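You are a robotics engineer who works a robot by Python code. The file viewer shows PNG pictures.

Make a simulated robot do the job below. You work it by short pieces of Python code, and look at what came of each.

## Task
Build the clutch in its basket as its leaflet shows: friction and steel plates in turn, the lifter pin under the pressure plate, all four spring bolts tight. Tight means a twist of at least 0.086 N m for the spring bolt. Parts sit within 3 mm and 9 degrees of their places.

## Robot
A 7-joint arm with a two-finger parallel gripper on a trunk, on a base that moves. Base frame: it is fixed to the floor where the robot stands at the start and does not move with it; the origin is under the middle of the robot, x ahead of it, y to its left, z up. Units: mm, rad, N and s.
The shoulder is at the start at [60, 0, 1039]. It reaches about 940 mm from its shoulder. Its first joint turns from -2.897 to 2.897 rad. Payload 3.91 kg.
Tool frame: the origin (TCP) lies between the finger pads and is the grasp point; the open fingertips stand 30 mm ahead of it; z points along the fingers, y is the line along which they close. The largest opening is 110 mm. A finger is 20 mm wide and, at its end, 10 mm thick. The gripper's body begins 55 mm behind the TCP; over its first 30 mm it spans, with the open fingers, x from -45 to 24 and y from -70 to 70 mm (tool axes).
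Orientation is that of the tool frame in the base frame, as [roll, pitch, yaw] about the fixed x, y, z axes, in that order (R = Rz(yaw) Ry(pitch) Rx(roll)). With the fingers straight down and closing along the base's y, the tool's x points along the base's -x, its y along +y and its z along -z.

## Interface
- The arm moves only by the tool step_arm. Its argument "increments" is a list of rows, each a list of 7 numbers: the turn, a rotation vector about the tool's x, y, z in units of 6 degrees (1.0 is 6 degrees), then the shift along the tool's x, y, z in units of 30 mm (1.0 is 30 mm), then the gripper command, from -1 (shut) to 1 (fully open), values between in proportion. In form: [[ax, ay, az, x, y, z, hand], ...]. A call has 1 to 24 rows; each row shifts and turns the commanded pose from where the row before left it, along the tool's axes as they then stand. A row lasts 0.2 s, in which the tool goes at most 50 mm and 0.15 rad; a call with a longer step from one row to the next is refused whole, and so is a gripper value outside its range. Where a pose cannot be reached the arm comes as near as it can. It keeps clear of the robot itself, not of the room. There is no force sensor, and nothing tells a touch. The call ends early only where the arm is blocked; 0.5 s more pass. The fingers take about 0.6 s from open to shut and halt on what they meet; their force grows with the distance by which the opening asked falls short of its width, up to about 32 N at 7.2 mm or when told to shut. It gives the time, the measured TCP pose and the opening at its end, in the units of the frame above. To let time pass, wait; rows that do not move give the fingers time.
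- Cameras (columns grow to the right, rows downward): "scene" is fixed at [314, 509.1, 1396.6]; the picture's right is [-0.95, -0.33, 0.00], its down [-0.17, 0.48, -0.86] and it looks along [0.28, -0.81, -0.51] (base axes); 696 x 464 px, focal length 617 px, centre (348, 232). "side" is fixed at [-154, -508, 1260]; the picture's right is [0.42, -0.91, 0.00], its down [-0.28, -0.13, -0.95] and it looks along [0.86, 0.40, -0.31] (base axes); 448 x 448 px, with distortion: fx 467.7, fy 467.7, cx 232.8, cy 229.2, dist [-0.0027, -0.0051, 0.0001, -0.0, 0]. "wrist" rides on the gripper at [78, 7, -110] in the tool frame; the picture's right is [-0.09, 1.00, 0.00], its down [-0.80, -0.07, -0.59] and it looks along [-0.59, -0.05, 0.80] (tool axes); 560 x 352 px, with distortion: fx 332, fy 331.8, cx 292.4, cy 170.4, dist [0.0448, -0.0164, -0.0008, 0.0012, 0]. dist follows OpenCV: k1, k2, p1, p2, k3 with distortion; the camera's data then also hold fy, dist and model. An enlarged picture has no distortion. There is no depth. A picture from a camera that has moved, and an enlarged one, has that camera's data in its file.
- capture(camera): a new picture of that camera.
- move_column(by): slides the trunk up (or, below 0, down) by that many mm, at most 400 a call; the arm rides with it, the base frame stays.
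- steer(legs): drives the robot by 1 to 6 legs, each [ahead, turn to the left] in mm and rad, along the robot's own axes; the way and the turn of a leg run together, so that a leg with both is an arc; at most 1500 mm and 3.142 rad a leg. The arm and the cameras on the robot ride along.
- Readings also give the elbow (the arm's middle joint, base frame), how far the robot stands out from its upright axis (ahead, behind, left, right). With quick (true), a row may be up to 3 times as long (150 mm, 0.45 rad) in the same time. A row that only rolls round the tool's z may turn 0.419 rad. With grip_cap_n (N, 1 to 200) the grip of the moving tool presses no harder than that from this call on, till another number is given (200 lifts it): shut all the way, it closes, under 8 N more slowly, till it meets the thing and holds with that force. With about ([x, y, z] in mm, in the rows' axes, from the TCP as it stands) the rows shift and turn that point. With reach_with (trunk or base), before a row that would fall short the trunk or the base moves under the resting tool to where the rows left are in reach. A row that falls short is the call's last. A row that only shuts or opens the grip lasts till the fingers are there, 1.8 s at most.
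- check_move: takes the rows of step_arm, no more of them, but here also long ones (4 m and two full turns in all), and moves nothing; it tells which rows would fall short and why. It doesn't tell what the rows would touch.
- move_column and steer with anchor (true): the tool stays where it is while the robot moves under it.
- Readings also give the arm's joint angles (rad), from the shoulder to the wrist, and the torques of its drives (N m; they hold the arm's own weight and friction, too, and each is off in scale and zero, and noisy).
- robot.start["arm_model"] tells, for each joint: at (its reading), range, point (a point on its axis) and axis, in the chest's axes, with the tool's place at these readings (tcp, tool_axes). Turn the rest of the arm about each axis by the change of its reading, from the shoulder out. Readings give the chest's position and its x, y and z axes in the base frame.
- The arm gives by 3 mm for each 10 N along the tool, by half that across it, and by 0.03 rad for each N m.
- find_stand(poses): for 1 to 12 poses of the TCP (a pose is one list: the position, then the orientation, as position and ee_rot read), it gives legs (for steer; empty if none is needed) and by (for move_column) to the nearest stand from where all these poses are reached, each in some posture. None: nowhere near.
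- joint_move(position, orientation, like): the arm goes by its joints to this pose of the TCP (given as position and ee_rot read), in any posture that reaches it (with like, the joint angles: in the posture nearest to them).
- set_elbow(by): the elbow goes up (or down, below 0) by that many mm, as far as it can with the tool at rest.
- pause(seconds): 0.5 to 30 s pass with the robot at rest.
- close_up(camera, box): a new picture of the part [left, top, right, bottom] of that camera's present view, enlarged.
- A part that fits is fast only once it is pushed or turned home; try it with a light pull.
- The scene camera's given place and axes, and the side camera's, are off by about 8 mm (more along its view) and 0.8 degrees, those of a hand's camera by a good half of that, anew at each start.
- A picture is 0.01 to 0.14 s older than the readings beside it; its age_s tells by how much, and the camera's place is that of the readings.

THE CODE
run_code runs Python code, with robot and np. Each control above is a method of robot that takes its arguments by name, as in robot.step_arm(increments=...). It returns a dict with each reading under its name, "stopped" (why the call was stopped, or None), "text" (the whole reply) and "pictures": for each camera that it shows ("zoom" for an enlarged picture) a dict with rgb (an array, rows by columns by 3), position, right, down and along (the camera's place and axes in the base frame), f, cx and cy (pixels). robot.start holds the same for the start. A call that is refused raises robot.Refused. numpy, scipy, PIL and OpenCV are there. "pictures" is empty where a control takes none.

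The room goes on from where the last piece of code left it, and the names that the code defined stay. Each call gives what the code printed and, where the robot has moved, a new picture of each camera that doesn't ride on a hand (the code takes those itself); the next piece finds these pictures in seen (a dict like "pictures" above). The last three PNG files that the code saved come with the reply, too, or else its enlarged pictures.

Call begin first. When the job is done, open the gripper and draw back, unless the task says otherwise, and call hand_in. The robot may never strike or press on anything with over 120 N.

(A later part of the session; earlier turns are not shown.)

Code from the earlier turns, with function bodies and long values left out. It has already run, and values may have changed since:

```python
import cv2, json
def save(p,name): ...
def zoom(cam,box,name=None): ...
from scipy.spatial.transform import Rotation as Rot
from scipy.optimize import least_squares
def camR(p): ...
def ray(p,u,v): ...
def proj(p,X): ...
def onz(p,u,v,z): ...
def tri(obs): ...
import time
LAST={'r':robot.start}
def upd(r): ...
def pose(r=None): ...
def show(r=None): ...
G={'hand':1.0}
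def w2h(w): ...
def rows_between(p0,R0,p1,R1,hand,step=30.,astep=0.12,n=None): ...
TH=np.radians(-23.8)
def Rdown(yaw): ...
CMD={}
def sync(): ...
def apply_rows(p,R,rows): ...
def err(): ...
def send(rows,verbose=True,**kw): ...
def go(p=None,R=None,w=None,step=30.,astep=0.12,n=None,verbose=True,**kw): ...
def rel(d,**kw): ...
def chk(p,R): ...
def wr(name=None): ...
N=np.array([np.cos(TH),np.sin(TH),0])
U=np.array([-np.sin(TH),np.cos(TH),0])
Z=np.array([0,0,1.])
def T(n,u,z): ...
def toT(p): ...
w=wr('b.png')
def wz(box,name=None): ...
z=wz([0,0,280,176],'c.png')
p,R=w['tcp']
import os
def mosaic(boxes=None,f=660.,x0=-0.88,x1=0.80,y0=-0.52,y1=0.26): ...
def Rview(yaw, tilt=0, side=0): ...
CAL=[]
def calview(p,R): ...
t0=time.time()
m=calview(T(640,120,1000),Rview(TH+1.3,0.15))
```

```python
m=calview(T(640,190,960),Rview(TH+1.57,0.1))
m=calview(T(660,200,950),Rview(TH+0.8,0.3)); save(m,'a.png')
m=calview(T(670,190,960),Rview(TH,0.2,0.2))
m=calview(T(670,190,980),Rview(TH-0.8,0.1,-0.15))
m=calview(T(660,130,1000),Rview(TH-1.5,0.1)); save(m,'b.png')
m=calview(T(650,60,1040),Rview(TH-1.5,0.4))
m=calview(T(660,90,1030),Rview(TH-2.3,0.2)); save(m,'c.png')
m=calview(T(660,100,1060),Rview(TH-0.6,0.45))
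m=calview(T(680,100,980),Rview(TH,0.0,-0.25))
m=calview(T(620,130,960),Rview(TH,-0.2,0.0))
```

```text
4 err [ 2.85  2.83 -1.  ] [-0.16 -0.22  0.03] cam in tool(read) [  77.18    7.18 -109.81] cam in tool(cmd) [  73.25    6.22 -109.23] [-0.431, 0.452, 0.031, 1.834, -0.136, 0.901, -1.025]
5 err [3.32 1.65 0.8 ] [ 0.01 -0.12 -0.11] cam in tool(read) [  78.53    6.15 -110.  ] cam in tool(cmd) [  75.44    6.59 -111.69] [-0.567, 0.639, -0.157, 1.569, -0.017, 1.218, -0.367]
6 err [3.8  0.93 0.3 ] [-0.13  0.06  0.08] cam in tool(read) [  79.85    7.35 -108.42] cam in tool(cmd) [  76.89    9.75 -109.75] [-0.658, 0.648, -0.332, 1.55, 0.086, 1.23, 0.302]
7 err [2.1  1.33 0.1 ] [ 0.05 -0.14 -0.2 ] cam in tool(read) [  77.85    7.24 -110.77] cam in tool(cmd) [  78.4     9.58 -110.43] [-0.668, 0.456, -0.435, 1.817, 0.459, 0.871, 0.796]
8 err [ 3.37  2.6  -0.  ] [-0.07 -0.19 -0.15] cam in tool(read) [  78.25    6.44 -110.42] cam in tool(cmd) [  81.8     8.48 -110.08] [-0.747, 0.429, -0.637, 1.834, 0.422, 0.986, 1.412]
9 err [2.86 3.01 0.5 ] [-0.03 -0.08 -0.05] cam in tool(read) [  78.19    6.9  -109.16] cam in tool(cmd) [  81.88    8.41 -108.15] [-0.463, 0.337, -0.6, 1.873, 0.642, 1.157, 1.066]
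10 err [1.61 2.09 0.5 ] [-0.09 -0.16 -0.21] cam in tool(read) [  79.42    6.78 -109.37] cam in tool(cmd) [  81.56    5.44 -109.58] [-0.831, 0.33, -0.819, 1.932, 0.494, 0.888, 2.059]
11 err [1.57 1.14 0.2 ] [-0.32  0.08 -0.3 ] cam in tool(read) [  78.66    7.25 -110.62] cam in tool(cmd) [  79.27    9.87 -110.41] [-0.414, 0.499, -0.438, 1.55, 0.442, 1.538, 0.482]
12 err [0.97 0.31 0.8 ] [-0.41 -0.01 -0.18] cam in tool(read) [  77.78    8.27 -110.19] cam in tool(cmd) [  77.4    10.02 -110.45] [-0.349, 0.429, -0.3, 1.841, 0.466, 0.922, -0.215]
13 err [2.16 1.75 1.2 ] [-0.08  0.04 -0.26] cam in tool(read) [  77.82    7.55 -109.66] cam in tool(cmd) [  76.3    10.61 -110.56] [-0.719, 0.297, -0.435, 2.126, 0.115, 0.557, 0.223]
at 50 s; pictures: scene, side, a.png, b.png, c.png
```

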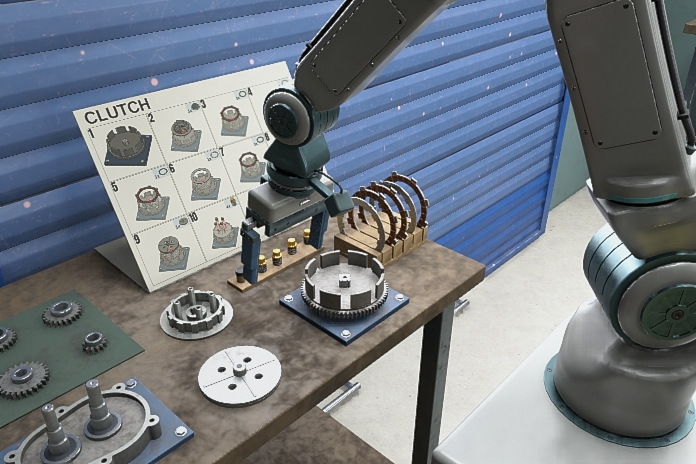

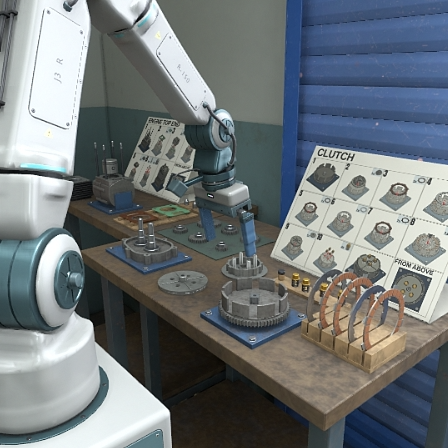

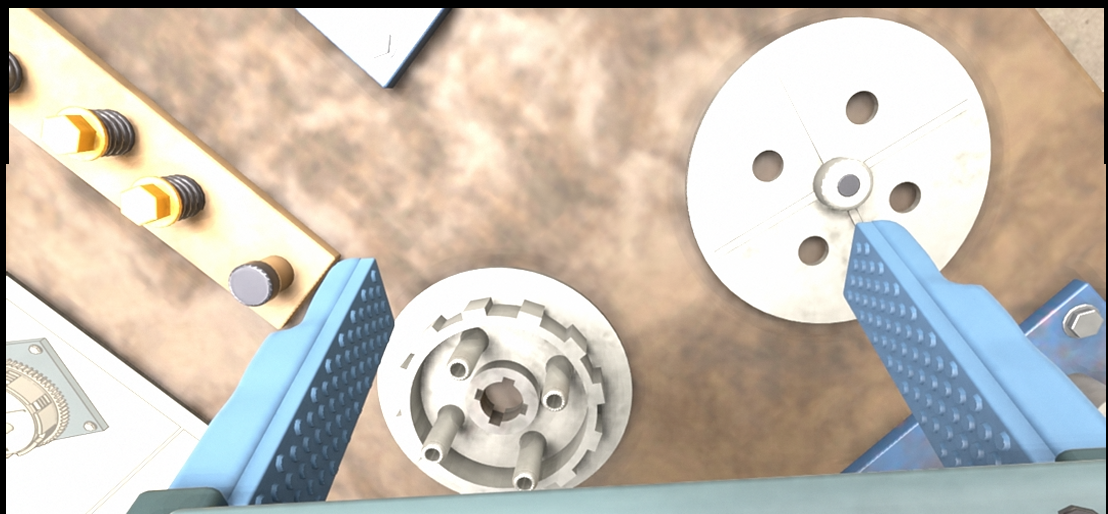

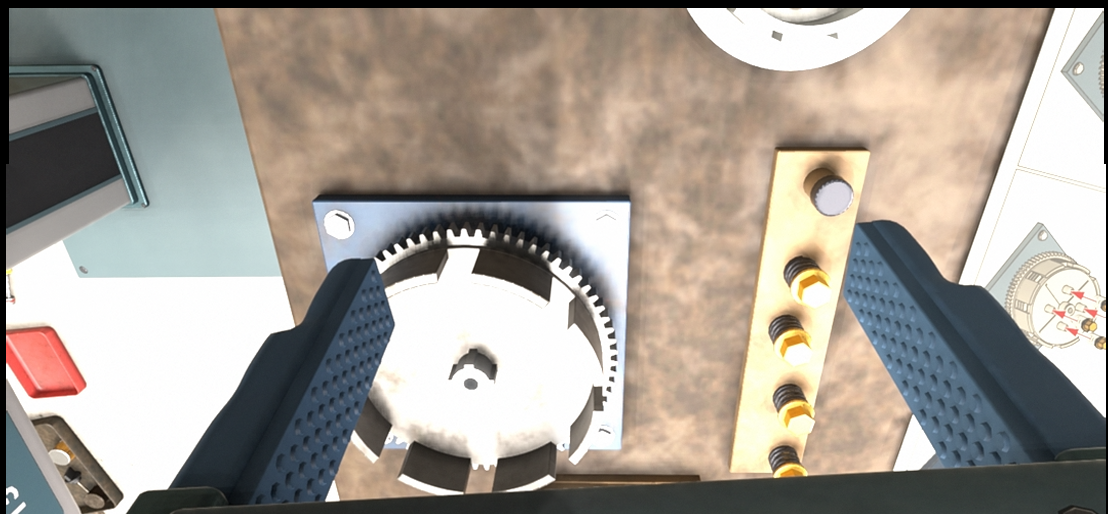

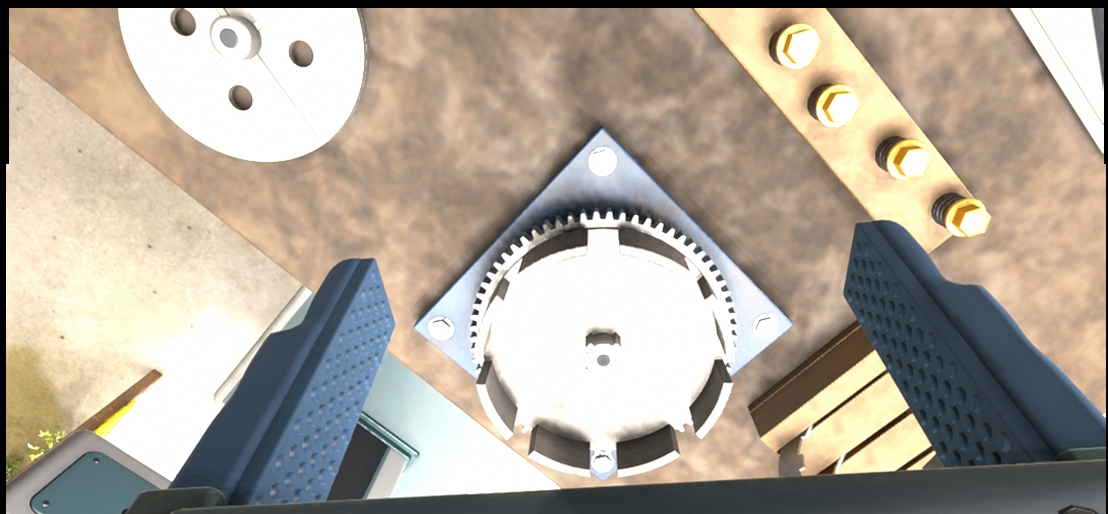

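```python
GM=np.ones(CAL[0]['rgb'].shape[:2],np.uint8)
cv2.fillPoly(GM,[np.array([[0,514],[110,485],[165,475],[260,325],[325,252],[382,250],[402,325],[340,490],[935,458],[835,295],[850,214],[900,212],[955,275],[995,280],[1108,420],[1108,514]])],0)
def rect(p,c,z,half,res,mask=False,frame=None):
    # top view: picture right = -U, picture up = +N (as the robot faces the table). c=(n,u)
    hn,hu=(half,half) if np.isscalar(half) else half
    ns=c[0]+hn-np.arange(int(2*hn/res)+1)*res; us=c[1]+hu-np.arange(int(2*hu/res)+1)*res
    uu,nn=np.meshgrid(us,ns); X=nn.reshape(-1,1)*N+uu.reshape(-1,1)*U+z*Z
    uv=proj(p,X).reshape(uu.shape+(2,)).astype(np.float32)
    im=cv2.remap(p['rgb'],uv[...,0],uv[...,1],cv2.INTER_CUBIC)
    if mask:
        mk=cv2.remap((GM*p['valid']).astype(np.uint8),uv[...,0],uv[...,1],cv2.INTER_NEAREST); mk*=(((X-p['position'])@p['along']).reshape(uu.shape)>20).astype(np.uint8)
        return im,mk
    return im
RC=[rect(m,(660,80),815,(160,280),0.5,True) for m in CAL]
ims=[a*b[...,None] for a,b in RC]
big=np.vstack([np.hstack([cv2.resize(ims[i*2+j],None,fx=.5,fy=.5,interpolation=cv2.INTER_AREA) for j in range(2)]) for i in range(3)]); save(big,'a.png')
big=np.vstack([np.hstack([cv2.resize(ims[6+i*2+j],None,fx=.5,fy=.5,interpolation=cv2.INTER_AREA) for j in range(2)]) for i in range(4)]); save(big,'b.png')
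```

```text
at 50 s; pictures: a.png, b.png
```

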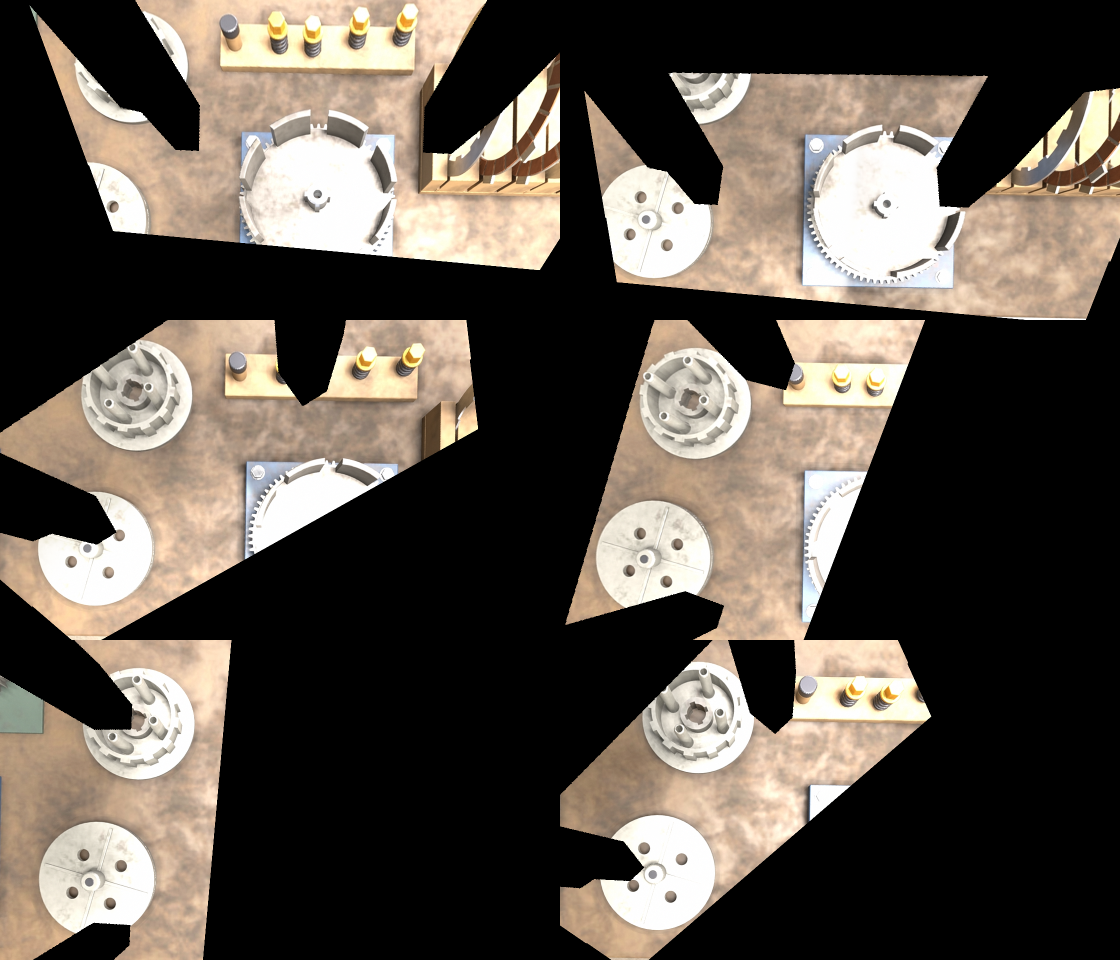

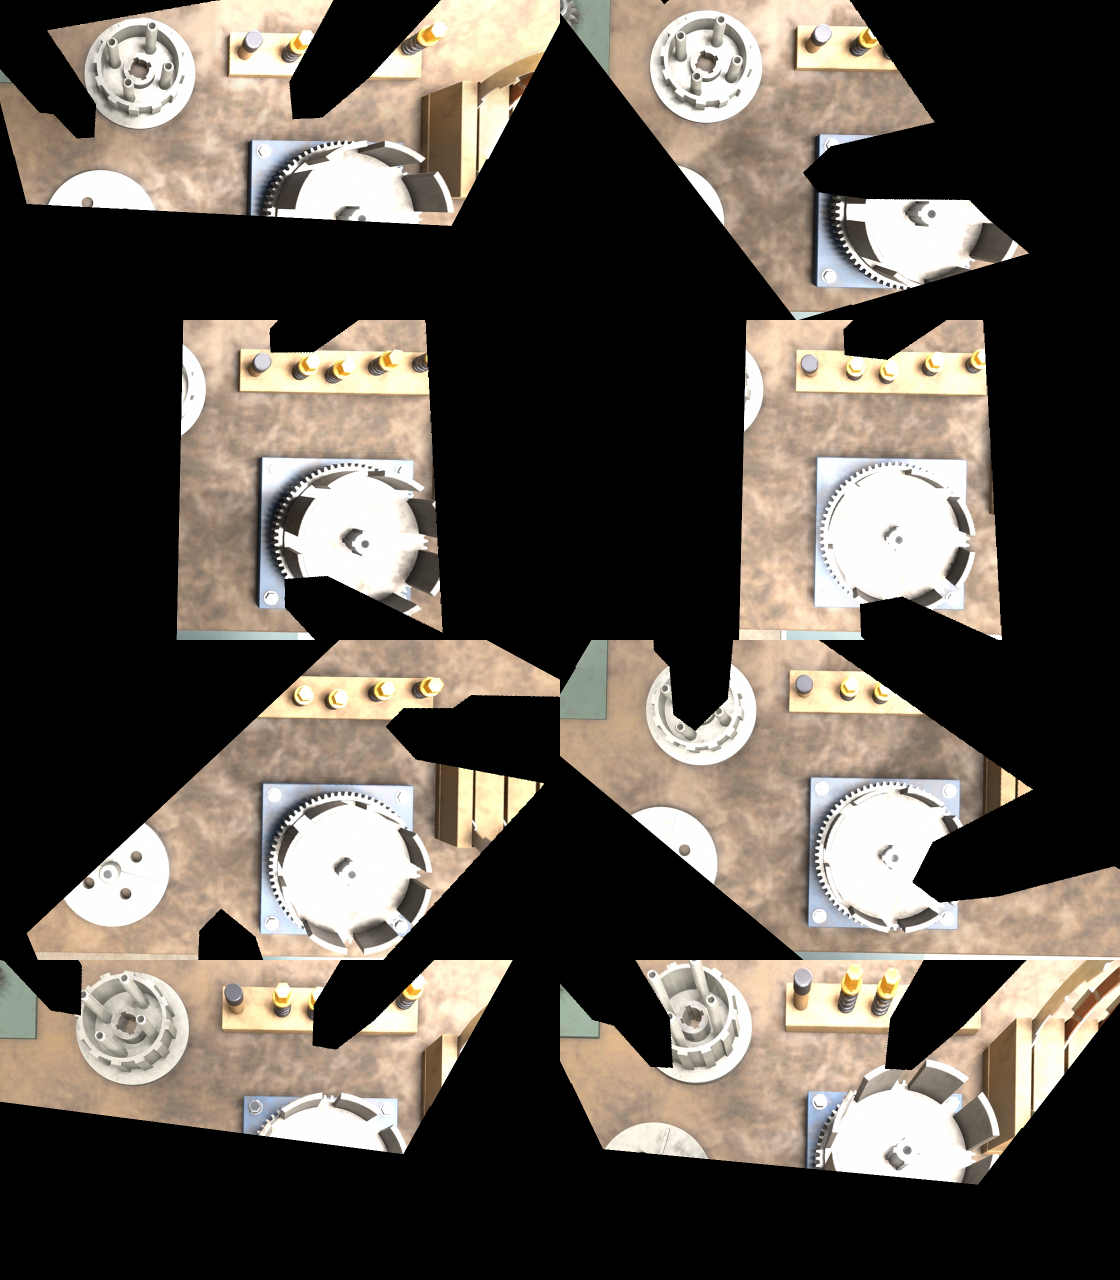

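```python
HE={'r':np.zeros(3),'t':np.zeros(3),'z':815.}
def corr(p,dr=None,dt=None):
    # corrected wrist camera: hand-eye correction in camera axes, plus an optional world correction
    q=dict(p); C=camR(p).T; u_,_,v_=np.linalg.svd(C); C=u_@v_
    pos=np.array(p['position'])+C@HE['t']; C=C@Rot.from_rotvec(HE['r']).as_matrix()
    if dr is not None: C=Rot.from_rotvec(dr).as_matrix()@C; pos=pos+dt
    q.update(position=pos,right=C[:,0],down=C[:,1],along=C[:,2]); return q
RES=0.5;CEN=(660,80);HALF=(160,280)
def tabimg(m):
    im,mk=rect(m,CEN,HE['z'],HALF,RES,True)
    f=im.astype(np.float32); r_,g_,b_=f[...,0],f[...,1],f[...,2]
    ok=(mk>0)&(r_-b_>18)&(r_-b_<85)&(r_-g_>10)&(r_-g_<50)&(g_<240)&(g_>90)
    n_=CEN[0]+HALF[0]-np.arange(im.shape[0])*RES; u_=CEN[1]+HALF[1]-np.arange(im.shape[1])*RES; uu,nn=np.meshgrid(u_,n_)
    ok&=~((nn>738)&(uu>-70)&(uu<145))&~((nn>620)&(uu<-55))&(nn>512)&(nn<810)
    ok=cv2.erode(ok.astype(np.uint8),np.ones((9,9),np.uint8)).astype(np.float32)
    g=np.log(g_+1); a=cv2.GaussianBlur(g*ok,(0,0),1.5)/(cv2.GaussianBlur(ok,(0,0),1.5)+1e-6); b=cv2.GaussianBlur(g*ok,(0,0),9)/(cv2.GaussianBlur(ok,(0,0),9)+1e-6)
    return ((a-b)*ok).astype(np.float32),ok
def pix2w(x,y): return T(CEN[0]+HALF[0]-y*RES,CEN[1]+HALF[1]-x*RES,HE['z'])
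def matchpair(A,B,S,h=28,stride=30,thr=0.8):
    (a,ma),(b,mb)=A,B; out=[]
    ea=cv2.blur(ma,(2*h+1,2*h+1)); eb=cv2.blur(mb,(2*h+1,2*h+1))
    for y in range(h+S,a.shape[0]-h-S-1,stride):
        for x in range(h+S,a.shape[1]-h-S-1,stride):
            if ea[y,x]<0.97 or eb[y,x]<0.8: continue
            c=cv2.matchTemplate(b[y-h-S:y+h+S+1,x-h-S:x+h+S+1],a[y-h:y+h+1,x-h:x+h+1],cv2.TM_CCOEFF_NORMED)
            j,i=np.unravel_index(c.argmax(),c.shape)
            if c[j,i]<thr or min(i,j)==0 or max(i,j)==2*S or eb[y+j-S,x+i-S]<0.95: continue
            dx=(c[j,i-1]-c[j,i+1])/2/(c[j,i-1]-2*c[j,i]+c[j,i+1]); dy=(c[j-1,i]-c[j+1,i])/2/(c[j-1,i]-2*c[j,i]+c[j+1,i])
            out.append((x,y,x+i-S+dx,y+j-S+dy))
    return np.array(out)
def backz(p,uv,z):
    uv=np.atleast_2d(uv); d=np.c_[(uv[:,0]-p['cx'])/p['f'],(uv[:,1]-p['cy'])/p['f'],np.ones(len(uv))]@camR(p)
    return p['position']+d*((z-p['position'][2])/d[:,2])[:,None]
def allmatch(cams,S):
    TI=[tabimg(m) for m in cams]; M=[]
    for i in range(len(cams)):
        for j in range(i+1,len(cams)):
            o=matchpair(TI[i],TI[j],S)
            if len(o)>=3: M.append((i,j,proj(cams[i],[pix2w(*k[:2]) for k in o]),proj(cams[j],[pix2w(*k[2:]) for k in o])))
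    return M
t0=time.time()
M=allmatch([corr(m) for m in CAL],36); print(len(M),sum(len(m[2]) for m in M),time.time()-t0)
def solve(M,free=True,sp=0.7,sa=0.002):
    n=len(CAL)
    def f(x):
        HE['r']=x[:3];HE['t']=x[3:6];HE['z']=x[6]; D=x[7:].reshape(n,6) if free else np.zeros((n,6))
        cams=[corr(m,D[i,:3]*1e-3,D[i,3:]) for i,m in enumerate(CAL)]
        r=[((backz(cams[i],a,x[6])-backz(cams[j],b,x[6]))[:,:2].ravel())/0.4 for i,j,a,b in M]
        r=np.concatenate(r); r=r/np.sqrt(np.sqrt(1+r*r/4))
        return np.concatenate([r,(D[:,:3]*1e-3/sa).ravel(),(D[:,3:]/sp).ravel()])
    x0=np.r_[HE['r'],HE['t'],HE['z'],np.zeros(n*6 if free else 0)]
    s=least_squares(f,x0,x_scale='jac',max_nfev=25); r=f(s.x); return s,r
s,r=solve(M,False); print(np.degrees(HE['r']),HE['t'],HE['z'],np.median(np.abs(r))*.4,time.time()-t0)
```

```text
90 2549 7.326266288757324
[-0.28  0.09 -0.34] [-7.82 -5.36  0.52] 819.9089279660087 0.5928486582239224 9.858170986175537
at 50 s; pictures: none, as the robot has not moved
```

```python
t0=time.time()
s,r=solve(M,True); D=s.x[7:].reshape(-1,6)
M=allmatch([corr(m,D[i,:3]*1e-3,D[i,3:]) for i,m in enumerate(CAL)],6); print(len(M),sum(len(m[2]) for m in M))
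s,r=solve(M,True); D=s.x[7:].reshape(-1,6)
print(np.degrees(HE['r']),HE['t'],HE['z'],np.median(np.abs(r))*.4,time.time()-t0)
cov=np.linalg.inv(s.jac.T@s.jac); print('sd',np.degrees(np.sqrt(np.diag(cov))[:3]),np.sqrt(np.diag(cov))[3:7])
print(D)
for i,m in enumerate(CAL):
    c=corr(m,D[i,:3]*1e-3,D[i,3:]); C=camR(c).T
    out=[]
    for k in ('tcp','cmd'):
        p,R=m[k]; out+=[R.T@(c['position']-p),np.degrees(Rot.from_matrix(R.T@C).as_euler('xyz'))]
    print(i,*out)
```

```text
91 2913
[-0.17  0.02 -0.21] [-7.46 -4.09 -0.66] 820.9800299797374 0.0555526681432776 26.990528345108032
sd [0.04 0.08 0.13] [0.3  0.59 1.26 1.18]
[[-1.22  0.09 -0.57  0.51  0.06 -0.93]
 [ 0.92  0.21  1.25 -0.68 -0.3  -0.44]
 [ 1.75 -0.69 -0.8   0.24  1.68  0.01]
 [-1.4  -1.28 -0.73  0.72 -0.81 -0.25]
 [-0.66 -2.52  0.55 -0.62 -0.97 -0.06]
 [ 0.55  0.73 -0.1  -0.19  0.66 -0.17]
 [-0.62 -2.32 -0.65  0.39 -0.    1.1 ]
 [-0.15 -1.12  2.5  -0.5   0.29  0.1 ]
 [ 0.74  0.47  1.32  0.18 -0.13  0.66]
 [ 0.98 -0.86  1.27  0.05  0.19  0.07]
 [ 0.33  0.48 -2.24 -0.19  0.15 -0.04]
 [ 1.14 -0.96 -0.18  0.12 -0.13 -0.76]
 [ 0.55  0.15 -0.16 -0.63 -0.32 -0.33]
 [ 1.12  0.2  -1.69  0.6  -0.35  1.03]]
0 [  83.66    0.58 -107.4 ] [-36.58   0.01  94.88] [  81.72    2.31 -107.85] [-36.76  -0.06  95.07]
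1 [  82.59   -0.72 -107.8 ] [-36.69  -0.12  94.82] [  80.69    2.92 -108.44] [-36.63  -0.14  95.05]
2 [  82.87   -0.17 -108.72] [-36.7   -0.06  94.7 ] [  79.49    2.01 -108.66] [-36.6   -0.21  95.1 ]
3 [  81.9     0.46 -107.61] [-36.59  -0.05  94.93] [  78.05    0.19 -108.08] [-36.43  -0.17  95.22]
4 [  82.65    0.26 -107.72] [-36.69  -0.12  94.93] [  78.72   -0.71 -107.18] [-36.65  -0.39  94.93]
5 [  82.74   -0.28 -107.96] [-36.6   -0.11  94.85] [  79.66    0.16 -109.65] [-36.71  -0.1   94.96]
6 [  84.05    0.16 -107.66] [-36.74   0.09  94.93] [  81.08    2.56 -109.01] [-36.77  -0.07  94.89]
7 [  82.63   -0.22 -108.98] [-36.63  -0.1   94.79] [  83.21    2.14 -108.62] [-36.64   0.06  94.97]
8 [  82.59   -0.44 -109.18] [-36.71  -0.17  94.89] [  86.16    1.61 -108.82] [-36.69   0.04  95.02]
9 [  82.75   -0.22 -107.23] [-36.65  -0.02  94.99] [  86.44    1.3  -106.21] [-36.64   0.08  95.01]
10 [  83.6    -0.55 -107.44] [-36.79  -0.02  94.85] [  85.77   -1.88 -107.63] [-36.66   0.16  95.03]
11 [  82.51    0.18 -108.12] [-36.47  -0.08  94.88] [  83.15    2.82 -107.91] [-36.71  -0.15  95.25]
12 [  82.55    0.55 -108.1 ] [-36.61  -0.08  94.9 ] [  82.18    2.3  -108.4 ] [-36.85  -0.42  95.04]
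13 [  81.25    0.35 -108.64] [-36.51  -0.12  94.83] [  79.76    3.43 -109.56] [-36.52  -0.26  95.07]
at 50 s; pictures: none, as the robot has not moved
```

```python
CC=[corr(m,D[i,:3]*1e-3,D[i,3:]) for i,m in enumerate(CAL)]
ZT=HE['z']
HX=np.mean([m['tcp'][1].T@(m['position']-m['tcp'][0]) for m in CC],0)
HR=Rot.from_matrix([m['tcp'][1].T@camR(m).T for m in CC]).mean().as_matrix()
print(HX,HR)
def buildmap(cams):
    acc=0;ws=0
    for m in cams:
        a,ok=tabimg(m); wt=np.clip(cv2.distanceTransform(ok.astype(np.uint8),cv2.DIST_L2,3)/20,0,1)**2
        acc=acc+a*wt; ws=ws+wt
    return ((acc/np.maximum(ws,1e-3))*(ws>0.02)).astype(np.float32),(ws>0.02).astype(np.float32)
MAP=buildmap(CC)
save(np.clip(128+MAP[0]*1500,0,255).astype(np.uint8),'a.png')
def toolcam(p):
    q=dict(p); q.update(position=HX.copy(),right=HR[:,0],down=HR[:,1],along=HR[:,2]); return q
def draw(p,pts,col=(255,0,0),im=None,closed=False,line=True):
    im=p['rgb'].copy() if im is None else im; uv=proj(p,pts)
    if line: cv2.polylines(im,[np.round(uv*16).astype(np.int32)],closed,col,1,cv2.LINE_AA,4)
    else:
        for a in uv: cv2.circle(im,tuple(np.round(a*16).astype(int)),32,col,1,cv2.LINE_AA,4)
    return im
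def fingers(p,w,im=None):
    q=toolcam(p)
    for s_ in (-1,1):
        im=draw(q,[[10,s_*w/2,0],[10,s_*w/2,30],[-10,s_*w/2,30],[-10,s_*w/2,0]],im=im)
        im=draw(q,[[10,s_*w/2,30],[10,s_*(w/2+10),30],[10,s_*(w/2+10),10]],im=im)
    return im
go(T(600,130,1000),Rview(TH,0.2),w=20); go(n=4)
z=wz([240,80,350,160]); save(cv2.resize(fingers(z,LAST['r']['grip_width']),None,fx=2,fy=2),'b.png')
go(w=0,n=4); z=wz([250,95,340,155]); save(cv2.resize(fingers(z,LAST['r']['grip_width']),None,fx=2,fy=2),'c.png')
```

```text
[  82.74   -0.   -108.04] [[-0.08 -0.8  -0.59]
 [ 1.   -0.07 -0.05]
 [ 0.   -0.6   0.8 ]]
at [ 604.  -121.1 1000.6] err [2.56 2.08 0.6 ] [-0.09 -0.28 -0.02] grip 20.1 tau [-0.22, -13.1, -1.06, -5.99, 0.11, 0.22, -0.06]
at [ 604.5 -121.  1000.1] err [3.06 2.18 0.1 ] [-0.15 -0.25 -0.01] grip 20.1 tau [-0.27, -13.84, -1.16, -5.92, 0.04, 0.25, 0.0]
at [ 606.1 -120.7 1000.4] err [4.66 2.48 0.4 ] [-0.15 -0.25 -0.01] grip 0.0 tau [-0.35, -13.83, -1.08, -5.76, 0.05, 0.27, -0.01]
at 54 s; pictures: scene, side, a.png, b.png, c.png
```

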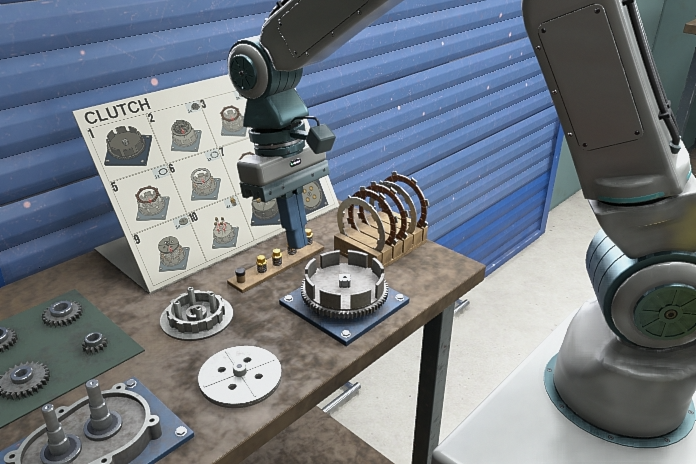

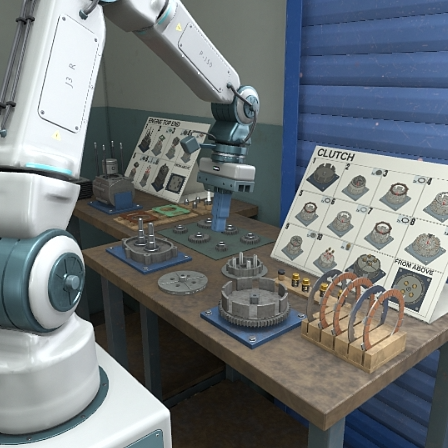

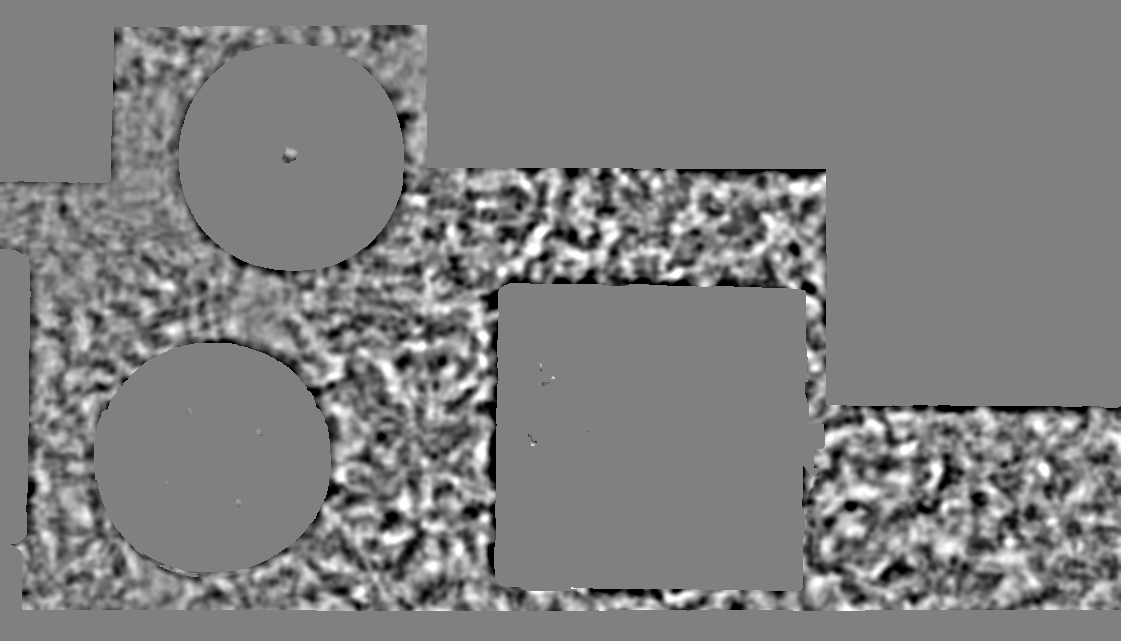

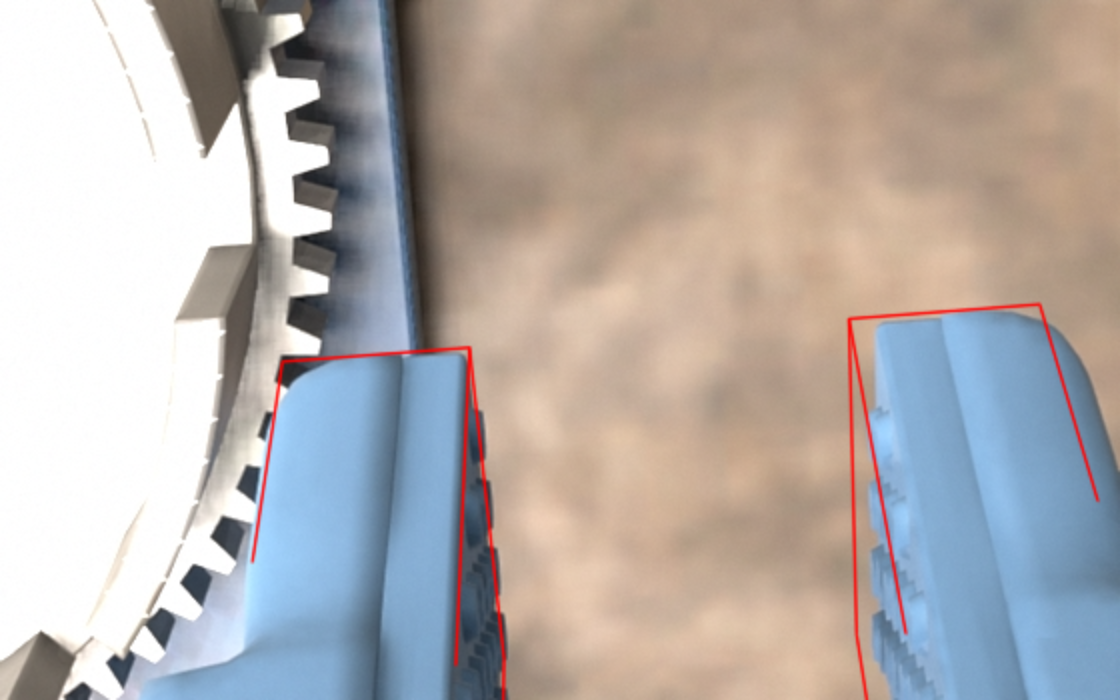

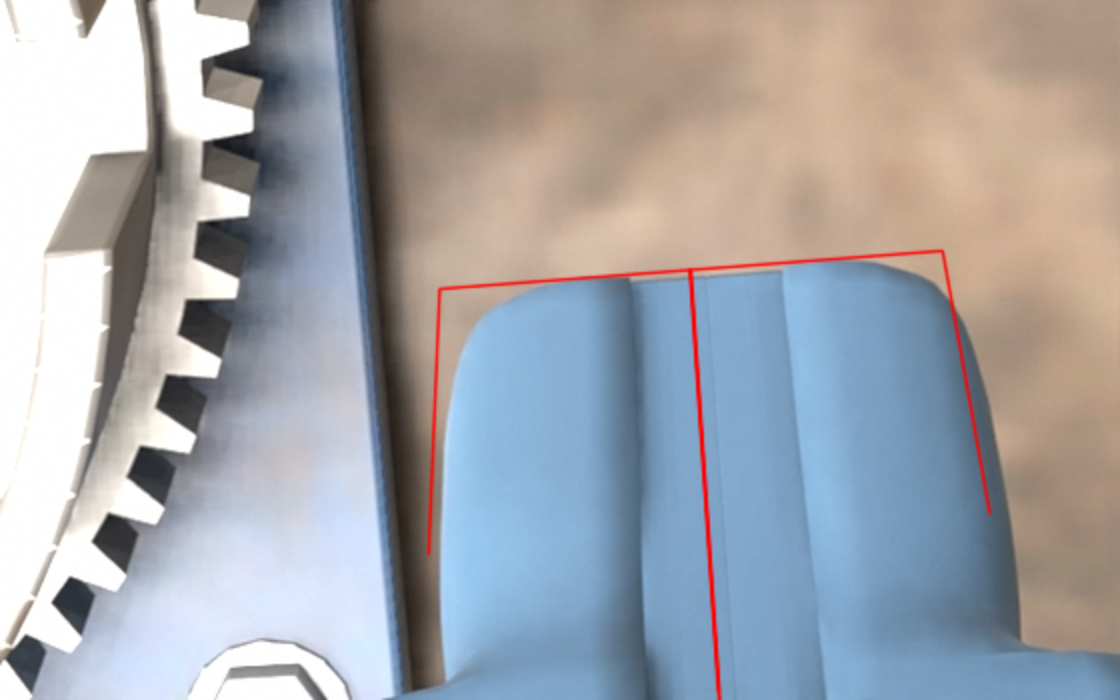

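```python
HX[1]=-0.65
GM0=GM.copy()
def rect(p,c,z,half,res,mask=False):
    hn,hu=(half,half) if np.isscalar(half) else half
    ns=c[0]+hn-np.arange(int(round(2*hn/res))+1)*res; us=c[1]+hu-np.arange(int(round(2*hu/res))+1)*res
    uu,nn=np.meshgrid(us,ns); X=nn.reshape(-1,1)*N+uu.reshape(-1,1)*U+z*Z
    uv=proj(p,X).reshape(uu.shape+(2,)).astype(np.float32)
    im=cv2.remap(p['rgb'],uv[...,0],uv[...,1],cv2.INTER_CUBIC)
    if mask:
        v=p.get('valid',np.ones(p['rgb'].shape[:2],bool))
        mk=cv2.remap(v.astype(np.uint8),uv[...,0],uv[...,1],cv2.INTER_NEAREST); mk*=(((X-p['position'])@p['along']).reshape(uu.shape)>20).astype(np.uint8)
        return im,mk
    return im
def camat(p,pos,C):
    q=dict(p); q.update(position=np.array(pos),right=C[:,0],down=C[:,1],along=C[:,2]); return q
def cam2tcp(c):
    R=camR(c).T@HR.T; return c['position']-R@HX,R
def prior(m):
    a=corr(m); p,R=m['tcp']; C=Rot.from_matrix([camR(a).T,R@HR]).mean().as_matrix()
    return camat(m,(a['position']+p+R@HX)/2,C)
def loc(m,verbose=True):
    c0=prior(m); c=c0; n=0
    for S in (8,4):
        o=matchpair(tabimg(c),MAP,S,h=22,stride=16,thr=0.8)
        if len(o)<6: print('loc: too few',len(o)); c['nloc']=0; return c
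        uv=proj(c,[pix2w(*k[:2]) for k in o]); X=np.array([pix2w(*k[2:]) for k in o])
        def mk(x): return camat(m,c0['position']+x[3:],Rot.from_rotvec(x[:3]*1e-3).as_matrix()@camR(c0).T)
        def f(x):
            r=(backz(mk(x),uv,ZT)-X)[:,:2].ravel()/0.25; r=r/np.sqrt(np.sqrt(1+r*r))
            return np.r_[r,x[:3]/1.5,x[3:]/0.6]
        s=least_squares(f,np.zeros(6)); c=mk(s.x)
    c['nloc']=len(o); p,R=cam2tcp(c)
    if verbose: print('loc n',len(o),'res %.2f'%(np.median(np.abs(s.fun[:-6]))*.25),'dprior',s.x,'tcpT',toT(p),'-cmd',toT(p-m['cmd'][0]),toT(np.degrees(Rot.from_matrix(R@m['cmd'][1].T).as_rotvec())))
    return c
def look(name=None,verbose=True):
    c=loc(mosaic(),verbose); LAST['cam']=c
    if name: save(c,name)
    return c
def zat(X,size,name=None,c=None):
    # enlarged wrist picture about world point X, size mm across, with the located camera pose
    c=c or LAST['cam']; w0=dict(c); w0.update(f=332.,fy=331.8,cx=292.4,cy=170.4,dist=[0.0448,-0.0164,-0.0008,0.0012,0])
    uv=proj(w0,X)[0]; d=(np.array(X)-c['position'])@c['along']; h=max(size/2*332/d,29); wv=h*1.6
    b=[uv[0]-wv,uv[1]-h,uv[0]+wv,uv[1]+h]
    sx=max(0,-b[0])-max(0,b[2]-560); sy=max(0,-b[1])-max(0,b[3]-352)
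    b=[max(0,b[0]+sx),max(0,b[1]+sy),min(560,b[2]+sx),min(352,b[3]+sy)]
    z=camat(wz([int(round(x)) for x in b]),c['position'],camR(c).T)
    if name: save(z,name)
    return z
go(w=110,n=3,verbose=False)
HV=[]
go(T(735,215,945),Rview(TH,0.25),verbose=False); c=look(); HV.append(zat(T(733,215,850),80))
go(T(735,215,950),Rview(TH+1.3,0.1),verbose=False); c=look(); HV.append(zat(T(733,215,850),80))
go(T(735,215,950),Rview(TH-1.4,0.0),verbose=False); c=look(); HV.append(zat(T(733,215,850),80))
save(np.vstack([h['rgb'] for h in HV]),'a.png')
```

```text
loc n 161 res 0.06 dprior [-0.88  1.31 -0.35  0.47  1.27  0.21] tcpT [736.82 218.01 946.01] -cmd [1.82 3.01 1.01] [-0.32 -0.06  0.08]
loc n 99 res 0.06 dprior [-0.19 -0.71  1.28  0.3  -0.02 -0.78] tcpT [735.8  217.6  949.94] -cmd [ 0.8   2.6  -0.06] [-0.18 -0.39  0.19]
loc n 209 res 0.06 dprior [ 0.27  0.54  3.22 -1.24 -0.09 -0.36] tcpT [736.81 217.25 950.33] -cmd [1.81 2.25 0.33] [ 0.13 -0.12  0.04]
at 64 s; pictures: scene, side, a.png
```

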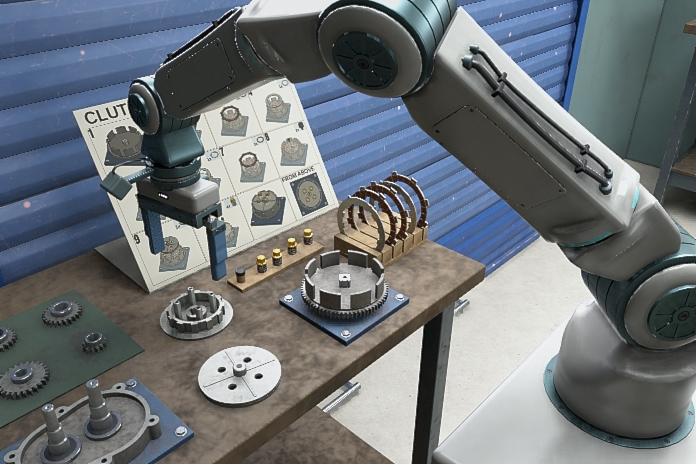

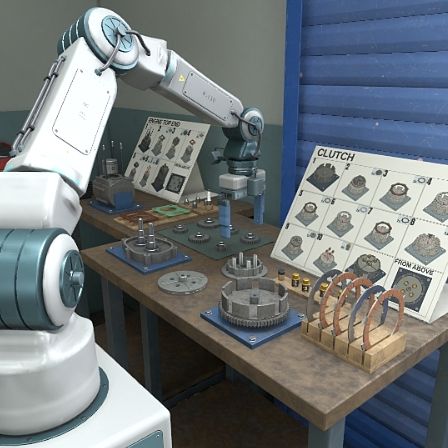

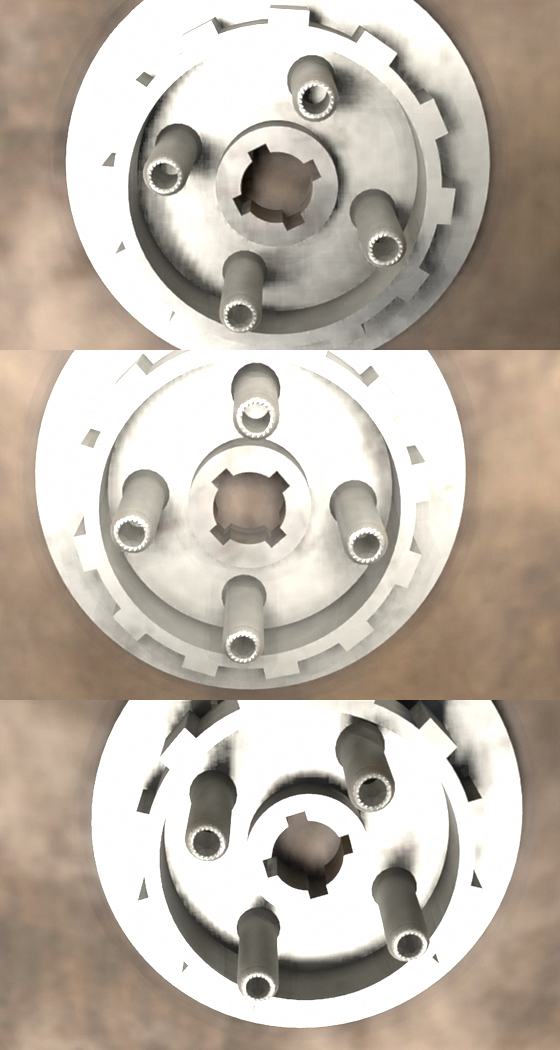

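```python
posts=[[(316,100),(164,175),(239,316),(385,248)],[(256,68),(132,182),(243,297),(367,195)],[(372,92),(207,144),(257,286),(408,245)]]
for h,ps in zip(HV,posts): print([toT(onz(h,*p,862))[:2] for p in ps])
def tri_auto(views,pts,z):
    P=[[toT(onz(h,*p,z)) for p in ps] for h,ps in zip(views,pts)]; out=[]
    for a,p0 in zip(P[0],pts[0]):
        obs=[(views[0],*p0)]
        for k in range(1,len(views)):
            j=np.argmin([np.linalg.norm(a-b) for b in P[k]]); obs.append((views[k],*pts[k][j]))
        X,e=tri(obs); out.append(toT(X)); print(toT(X),e)
    return np.array(out)
PP=tri_auto(HV,posts,862); cH=PP.mean(0); print(cH,[ (round(np.hypot(*(p-cH)[:2]),2),round(np.degrees(np.arctan2(*(p-cH)[1::-1])),2)) for p in PP])
def grid(im,c,half,res,step=10):
    im=im.copy(); hn,hu=(half,half) if np.isscalar(half) else half
    for k in range(-30,31):
        x=int(round((hu+k*step)/res)); y=int(round((hn+k*step)/res))
        for l in range(-30,31):
            yy=int(round((hn+l*step)/res))
            if 0<=x<im.shape[1] and 0<=yy<im.shape[0]: cv2.drawMarker(im,(x,yy),(255,0,0) if (k or l) else (0,160,0),cv2.MARKER_CROSS,5,1)
    return im
def stack(views,c,z,half,res): 
    return np.clip(np.mean([rect(v,c,z,half,res).astype(float) for v in views],0),0,255).astype(np.uint8)
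def sweep(views,c,zs,half,res):
    return [np.dstack([cv2.cvtColor(rect(v,c,z,half,res),cv2.COLOR_RGB2GRAY) for v in views]) for z in zs]
ims=sweep(HV,cH,[834,837,840,843,846,849],45,0.2); save(np.vstack([np.hstack(ims[:3]),np.hstack(ims[3:])]),'a.png')
```

```text
[array([715.39, 223.63]), array([728.77, 190.08]), array([762.37, 203.5 ]), array([748.61, 237.05])]
[array([729.72, 188.75]), array([762.78, 202.  ]), array([749.39, 235.61]), array([715.94, 221.97])]
[array([749.3 , 238.71]), array([716.24, 224.93]), array([729.52, 192.16]), array([762.66, 205.48])]
[716.02 223.53 857.98] [0.2, 0.15, 0.15]
[729.83 189.58 857.35] [0.13, 0.2, 0.14]
[763.83 203.22 857.45] [0.25, 0.04, 0.24]
[749.97 237.42 857.74] [0.03, 0.1, 0.08]
[739.91 213.44 857.63] [(np.float64(25.94), np.float64(157.1)), (np.float64(25.9), np.float64(-112.9)), (np.float64(26.01), np.float64(-23.13)), (np.float64(26.0), np.float64(67.24))]
at 64 s; pictures: a.png
```

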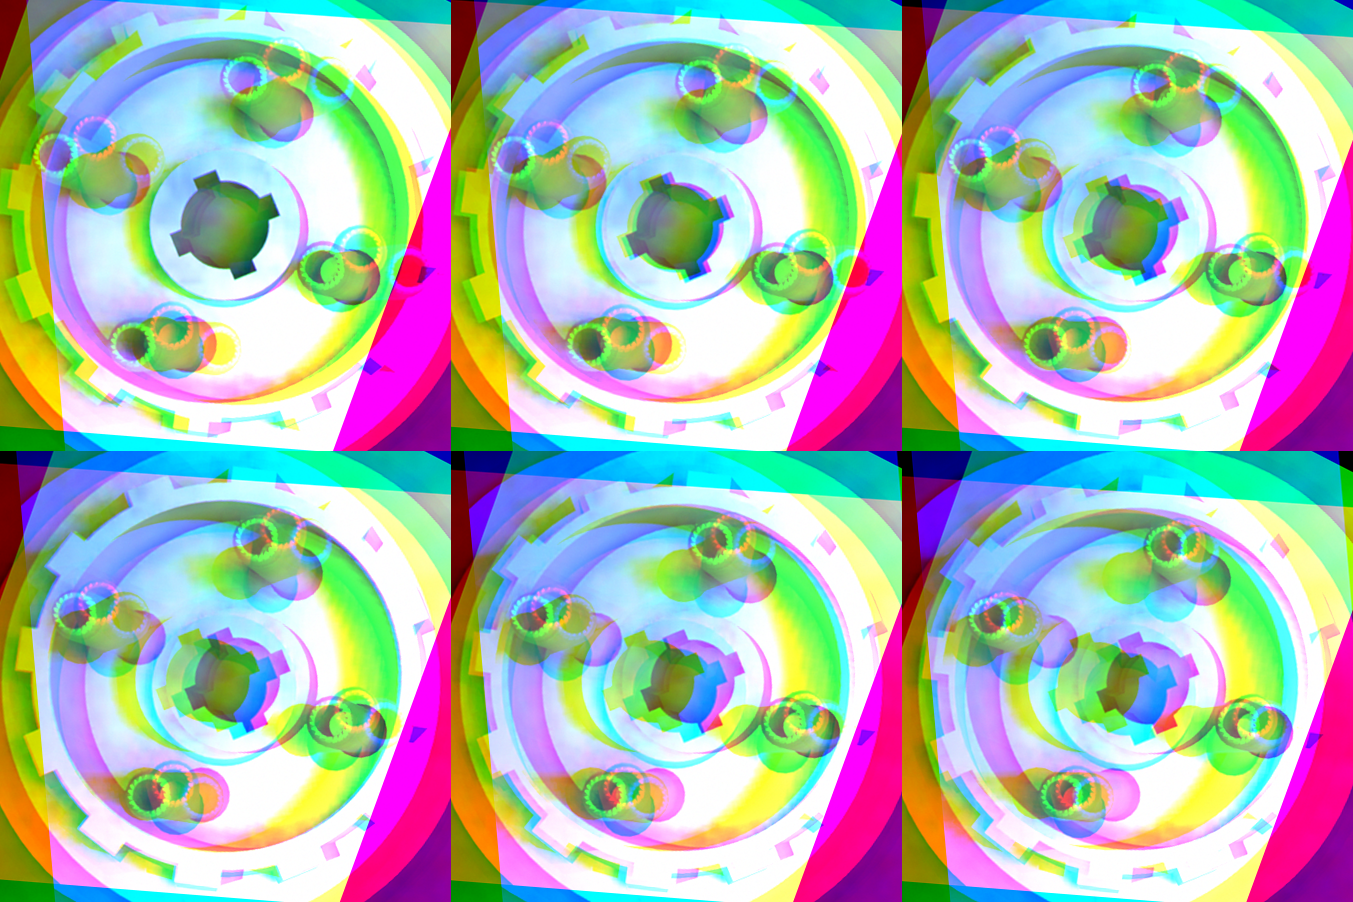

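```python
BV=[];SV=[];BM=[]
for yaw,tilt,off in ((0,0.15,(0,0)),(1.4,0.0,(0,0)),(-1.5,0.0,(0,0)),(-2.6,0.0,(0,0))):
    go(T(607,32,985),Rview(TH+yaw,tilt),verbose=False); c=look(); BM.append(c); BV.append(zat(T(612,33,870),135)); SV.append(zat(T(612,33,870),30))
save(np.vstack([np.hstack([a['rgb'],b['rgb']]) for a,b in zip(BV,SV)]),'a.png')
```

```text
loc n 181 res 0.06 dprior [ 0.61 -1.91  1.54  0.06  0.54 -0.61] tcpT [607.87  35.39 985.46] -cmd [0.87 3.39 0.46] [ 0.15 -0.36  0.1 ]
loc n 235 res 0.07 dprior [-1.12 -0.   -0.16  0.93  1.15 -0.8 ] tcpT [608.65  35.82 985.08] -cmd [1.65 3.82 0.08] [ 0.02 -0.37 -0.12]
loc n 164 res 0.05 dprior [ 1.84  1.1   7.27 -1.35  0.41 -0.18] tcpT [608.72  34.3  985.02] -cmd [1.72 2.3  0.02] [0.05 0.05 0.22]
loc n 133 res 0.07 dprior [ 3.72  0.14  2.87 -0.08  0.67 -0.47] tcpT [607.92  35.26 984.82] -cmd [ 0.92  3.26 -0.18] [ 0.18  0.01 -0.13]
at 78 s; pictures: scene, side, a.png
```

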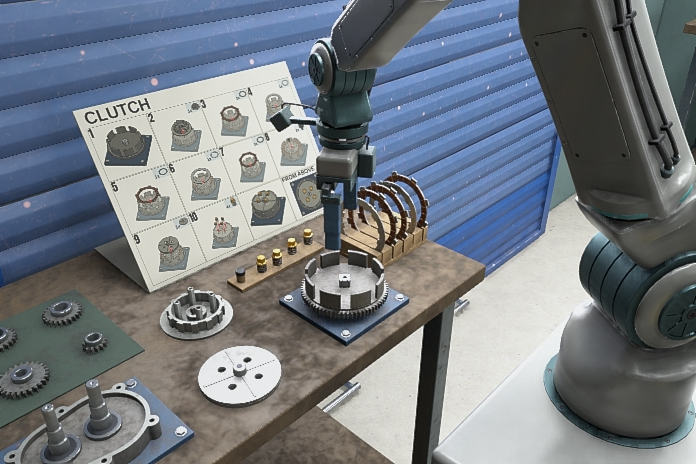

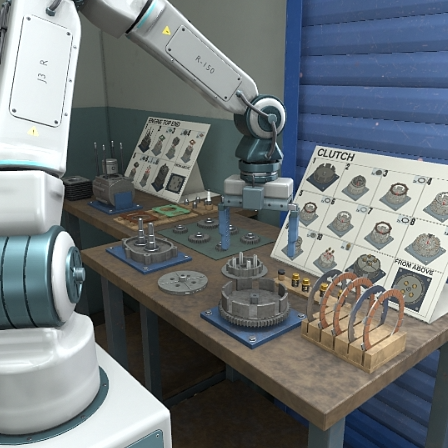

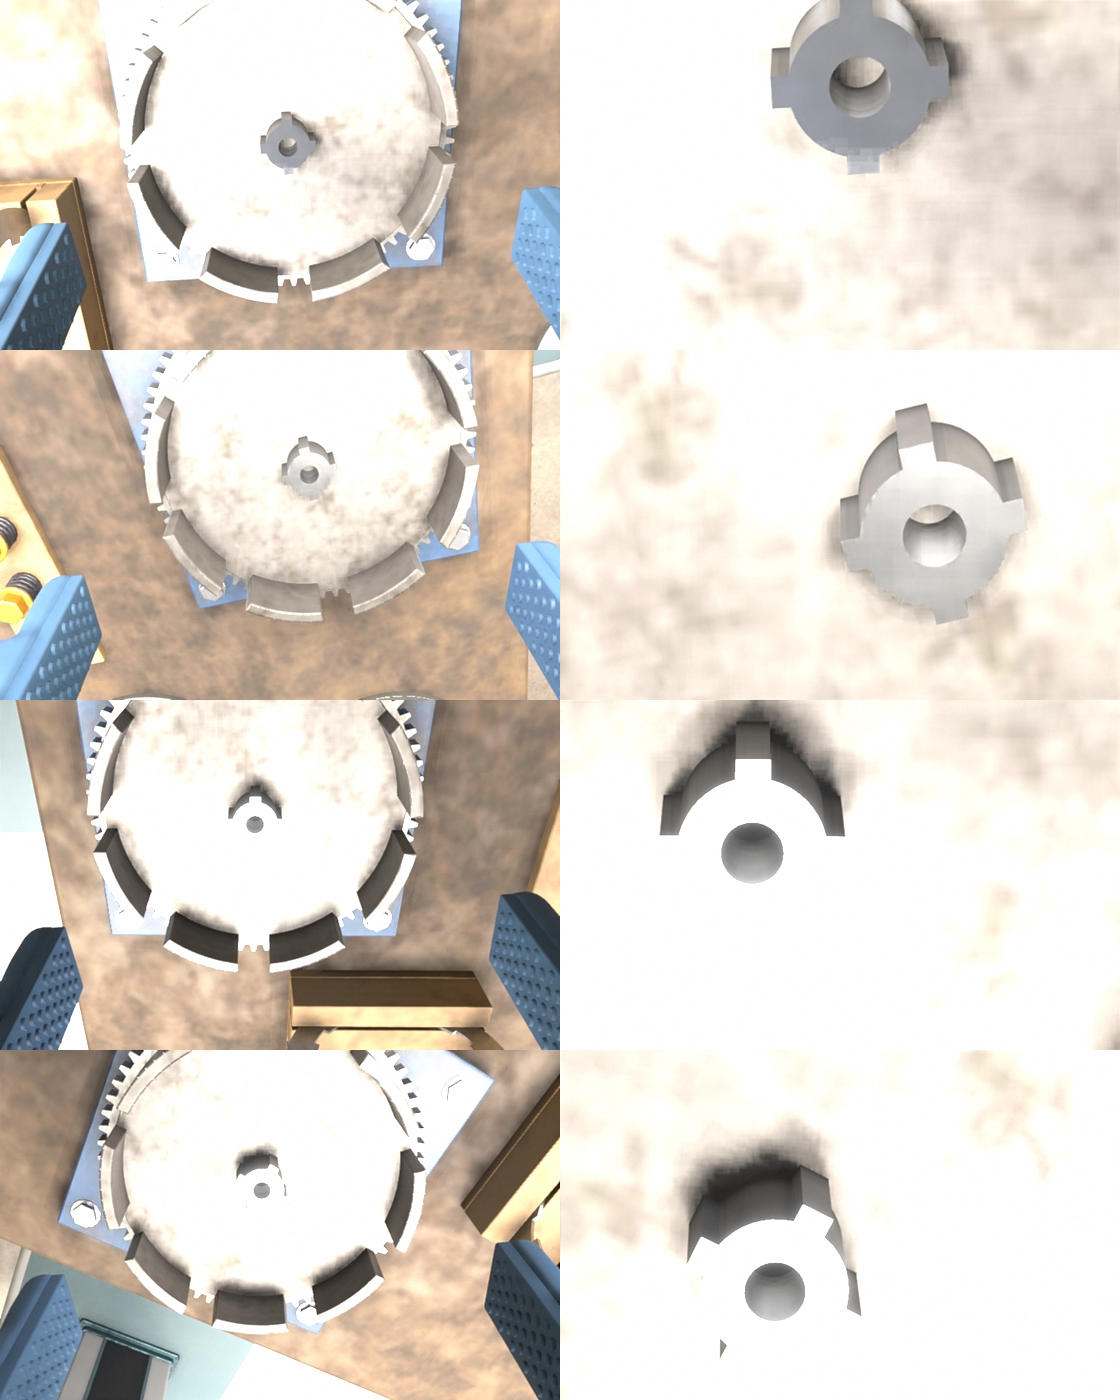

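```python
X,e=tri([(SV[0],300,86.5),(SV[1],373,186),(SV[2],192,153),(SV[3],215,241)]); cB=toT(X); print(cB,e)
ims=[grid(rect(v,cB,cB[2],14,0.07),cB,14,0.07,5) for v in SV]; save(np.vstack([np.hstack(ims[:2]),np.hstack(ims[2:])]),'a.png')
def pol(X,c): d=np.array(X)[:2]-np.array(c)[:2]; return round(float(np.hypot(*d)),2),round(float(np.degrees(np.arctan2(d[1],d[0]))),2)
ims=sweep(BV[:3],cB,[876,879,882,885],70,0.25); save(np.vstack([np.hstack(ims[:2]),np.hstack(ims[2:])]),'b.png')
```

```text
[601.97  36.22 870.96] [0.21, 0.17, 0.12, 0.23]
at 78 s; pictures: a.png, b.png
```

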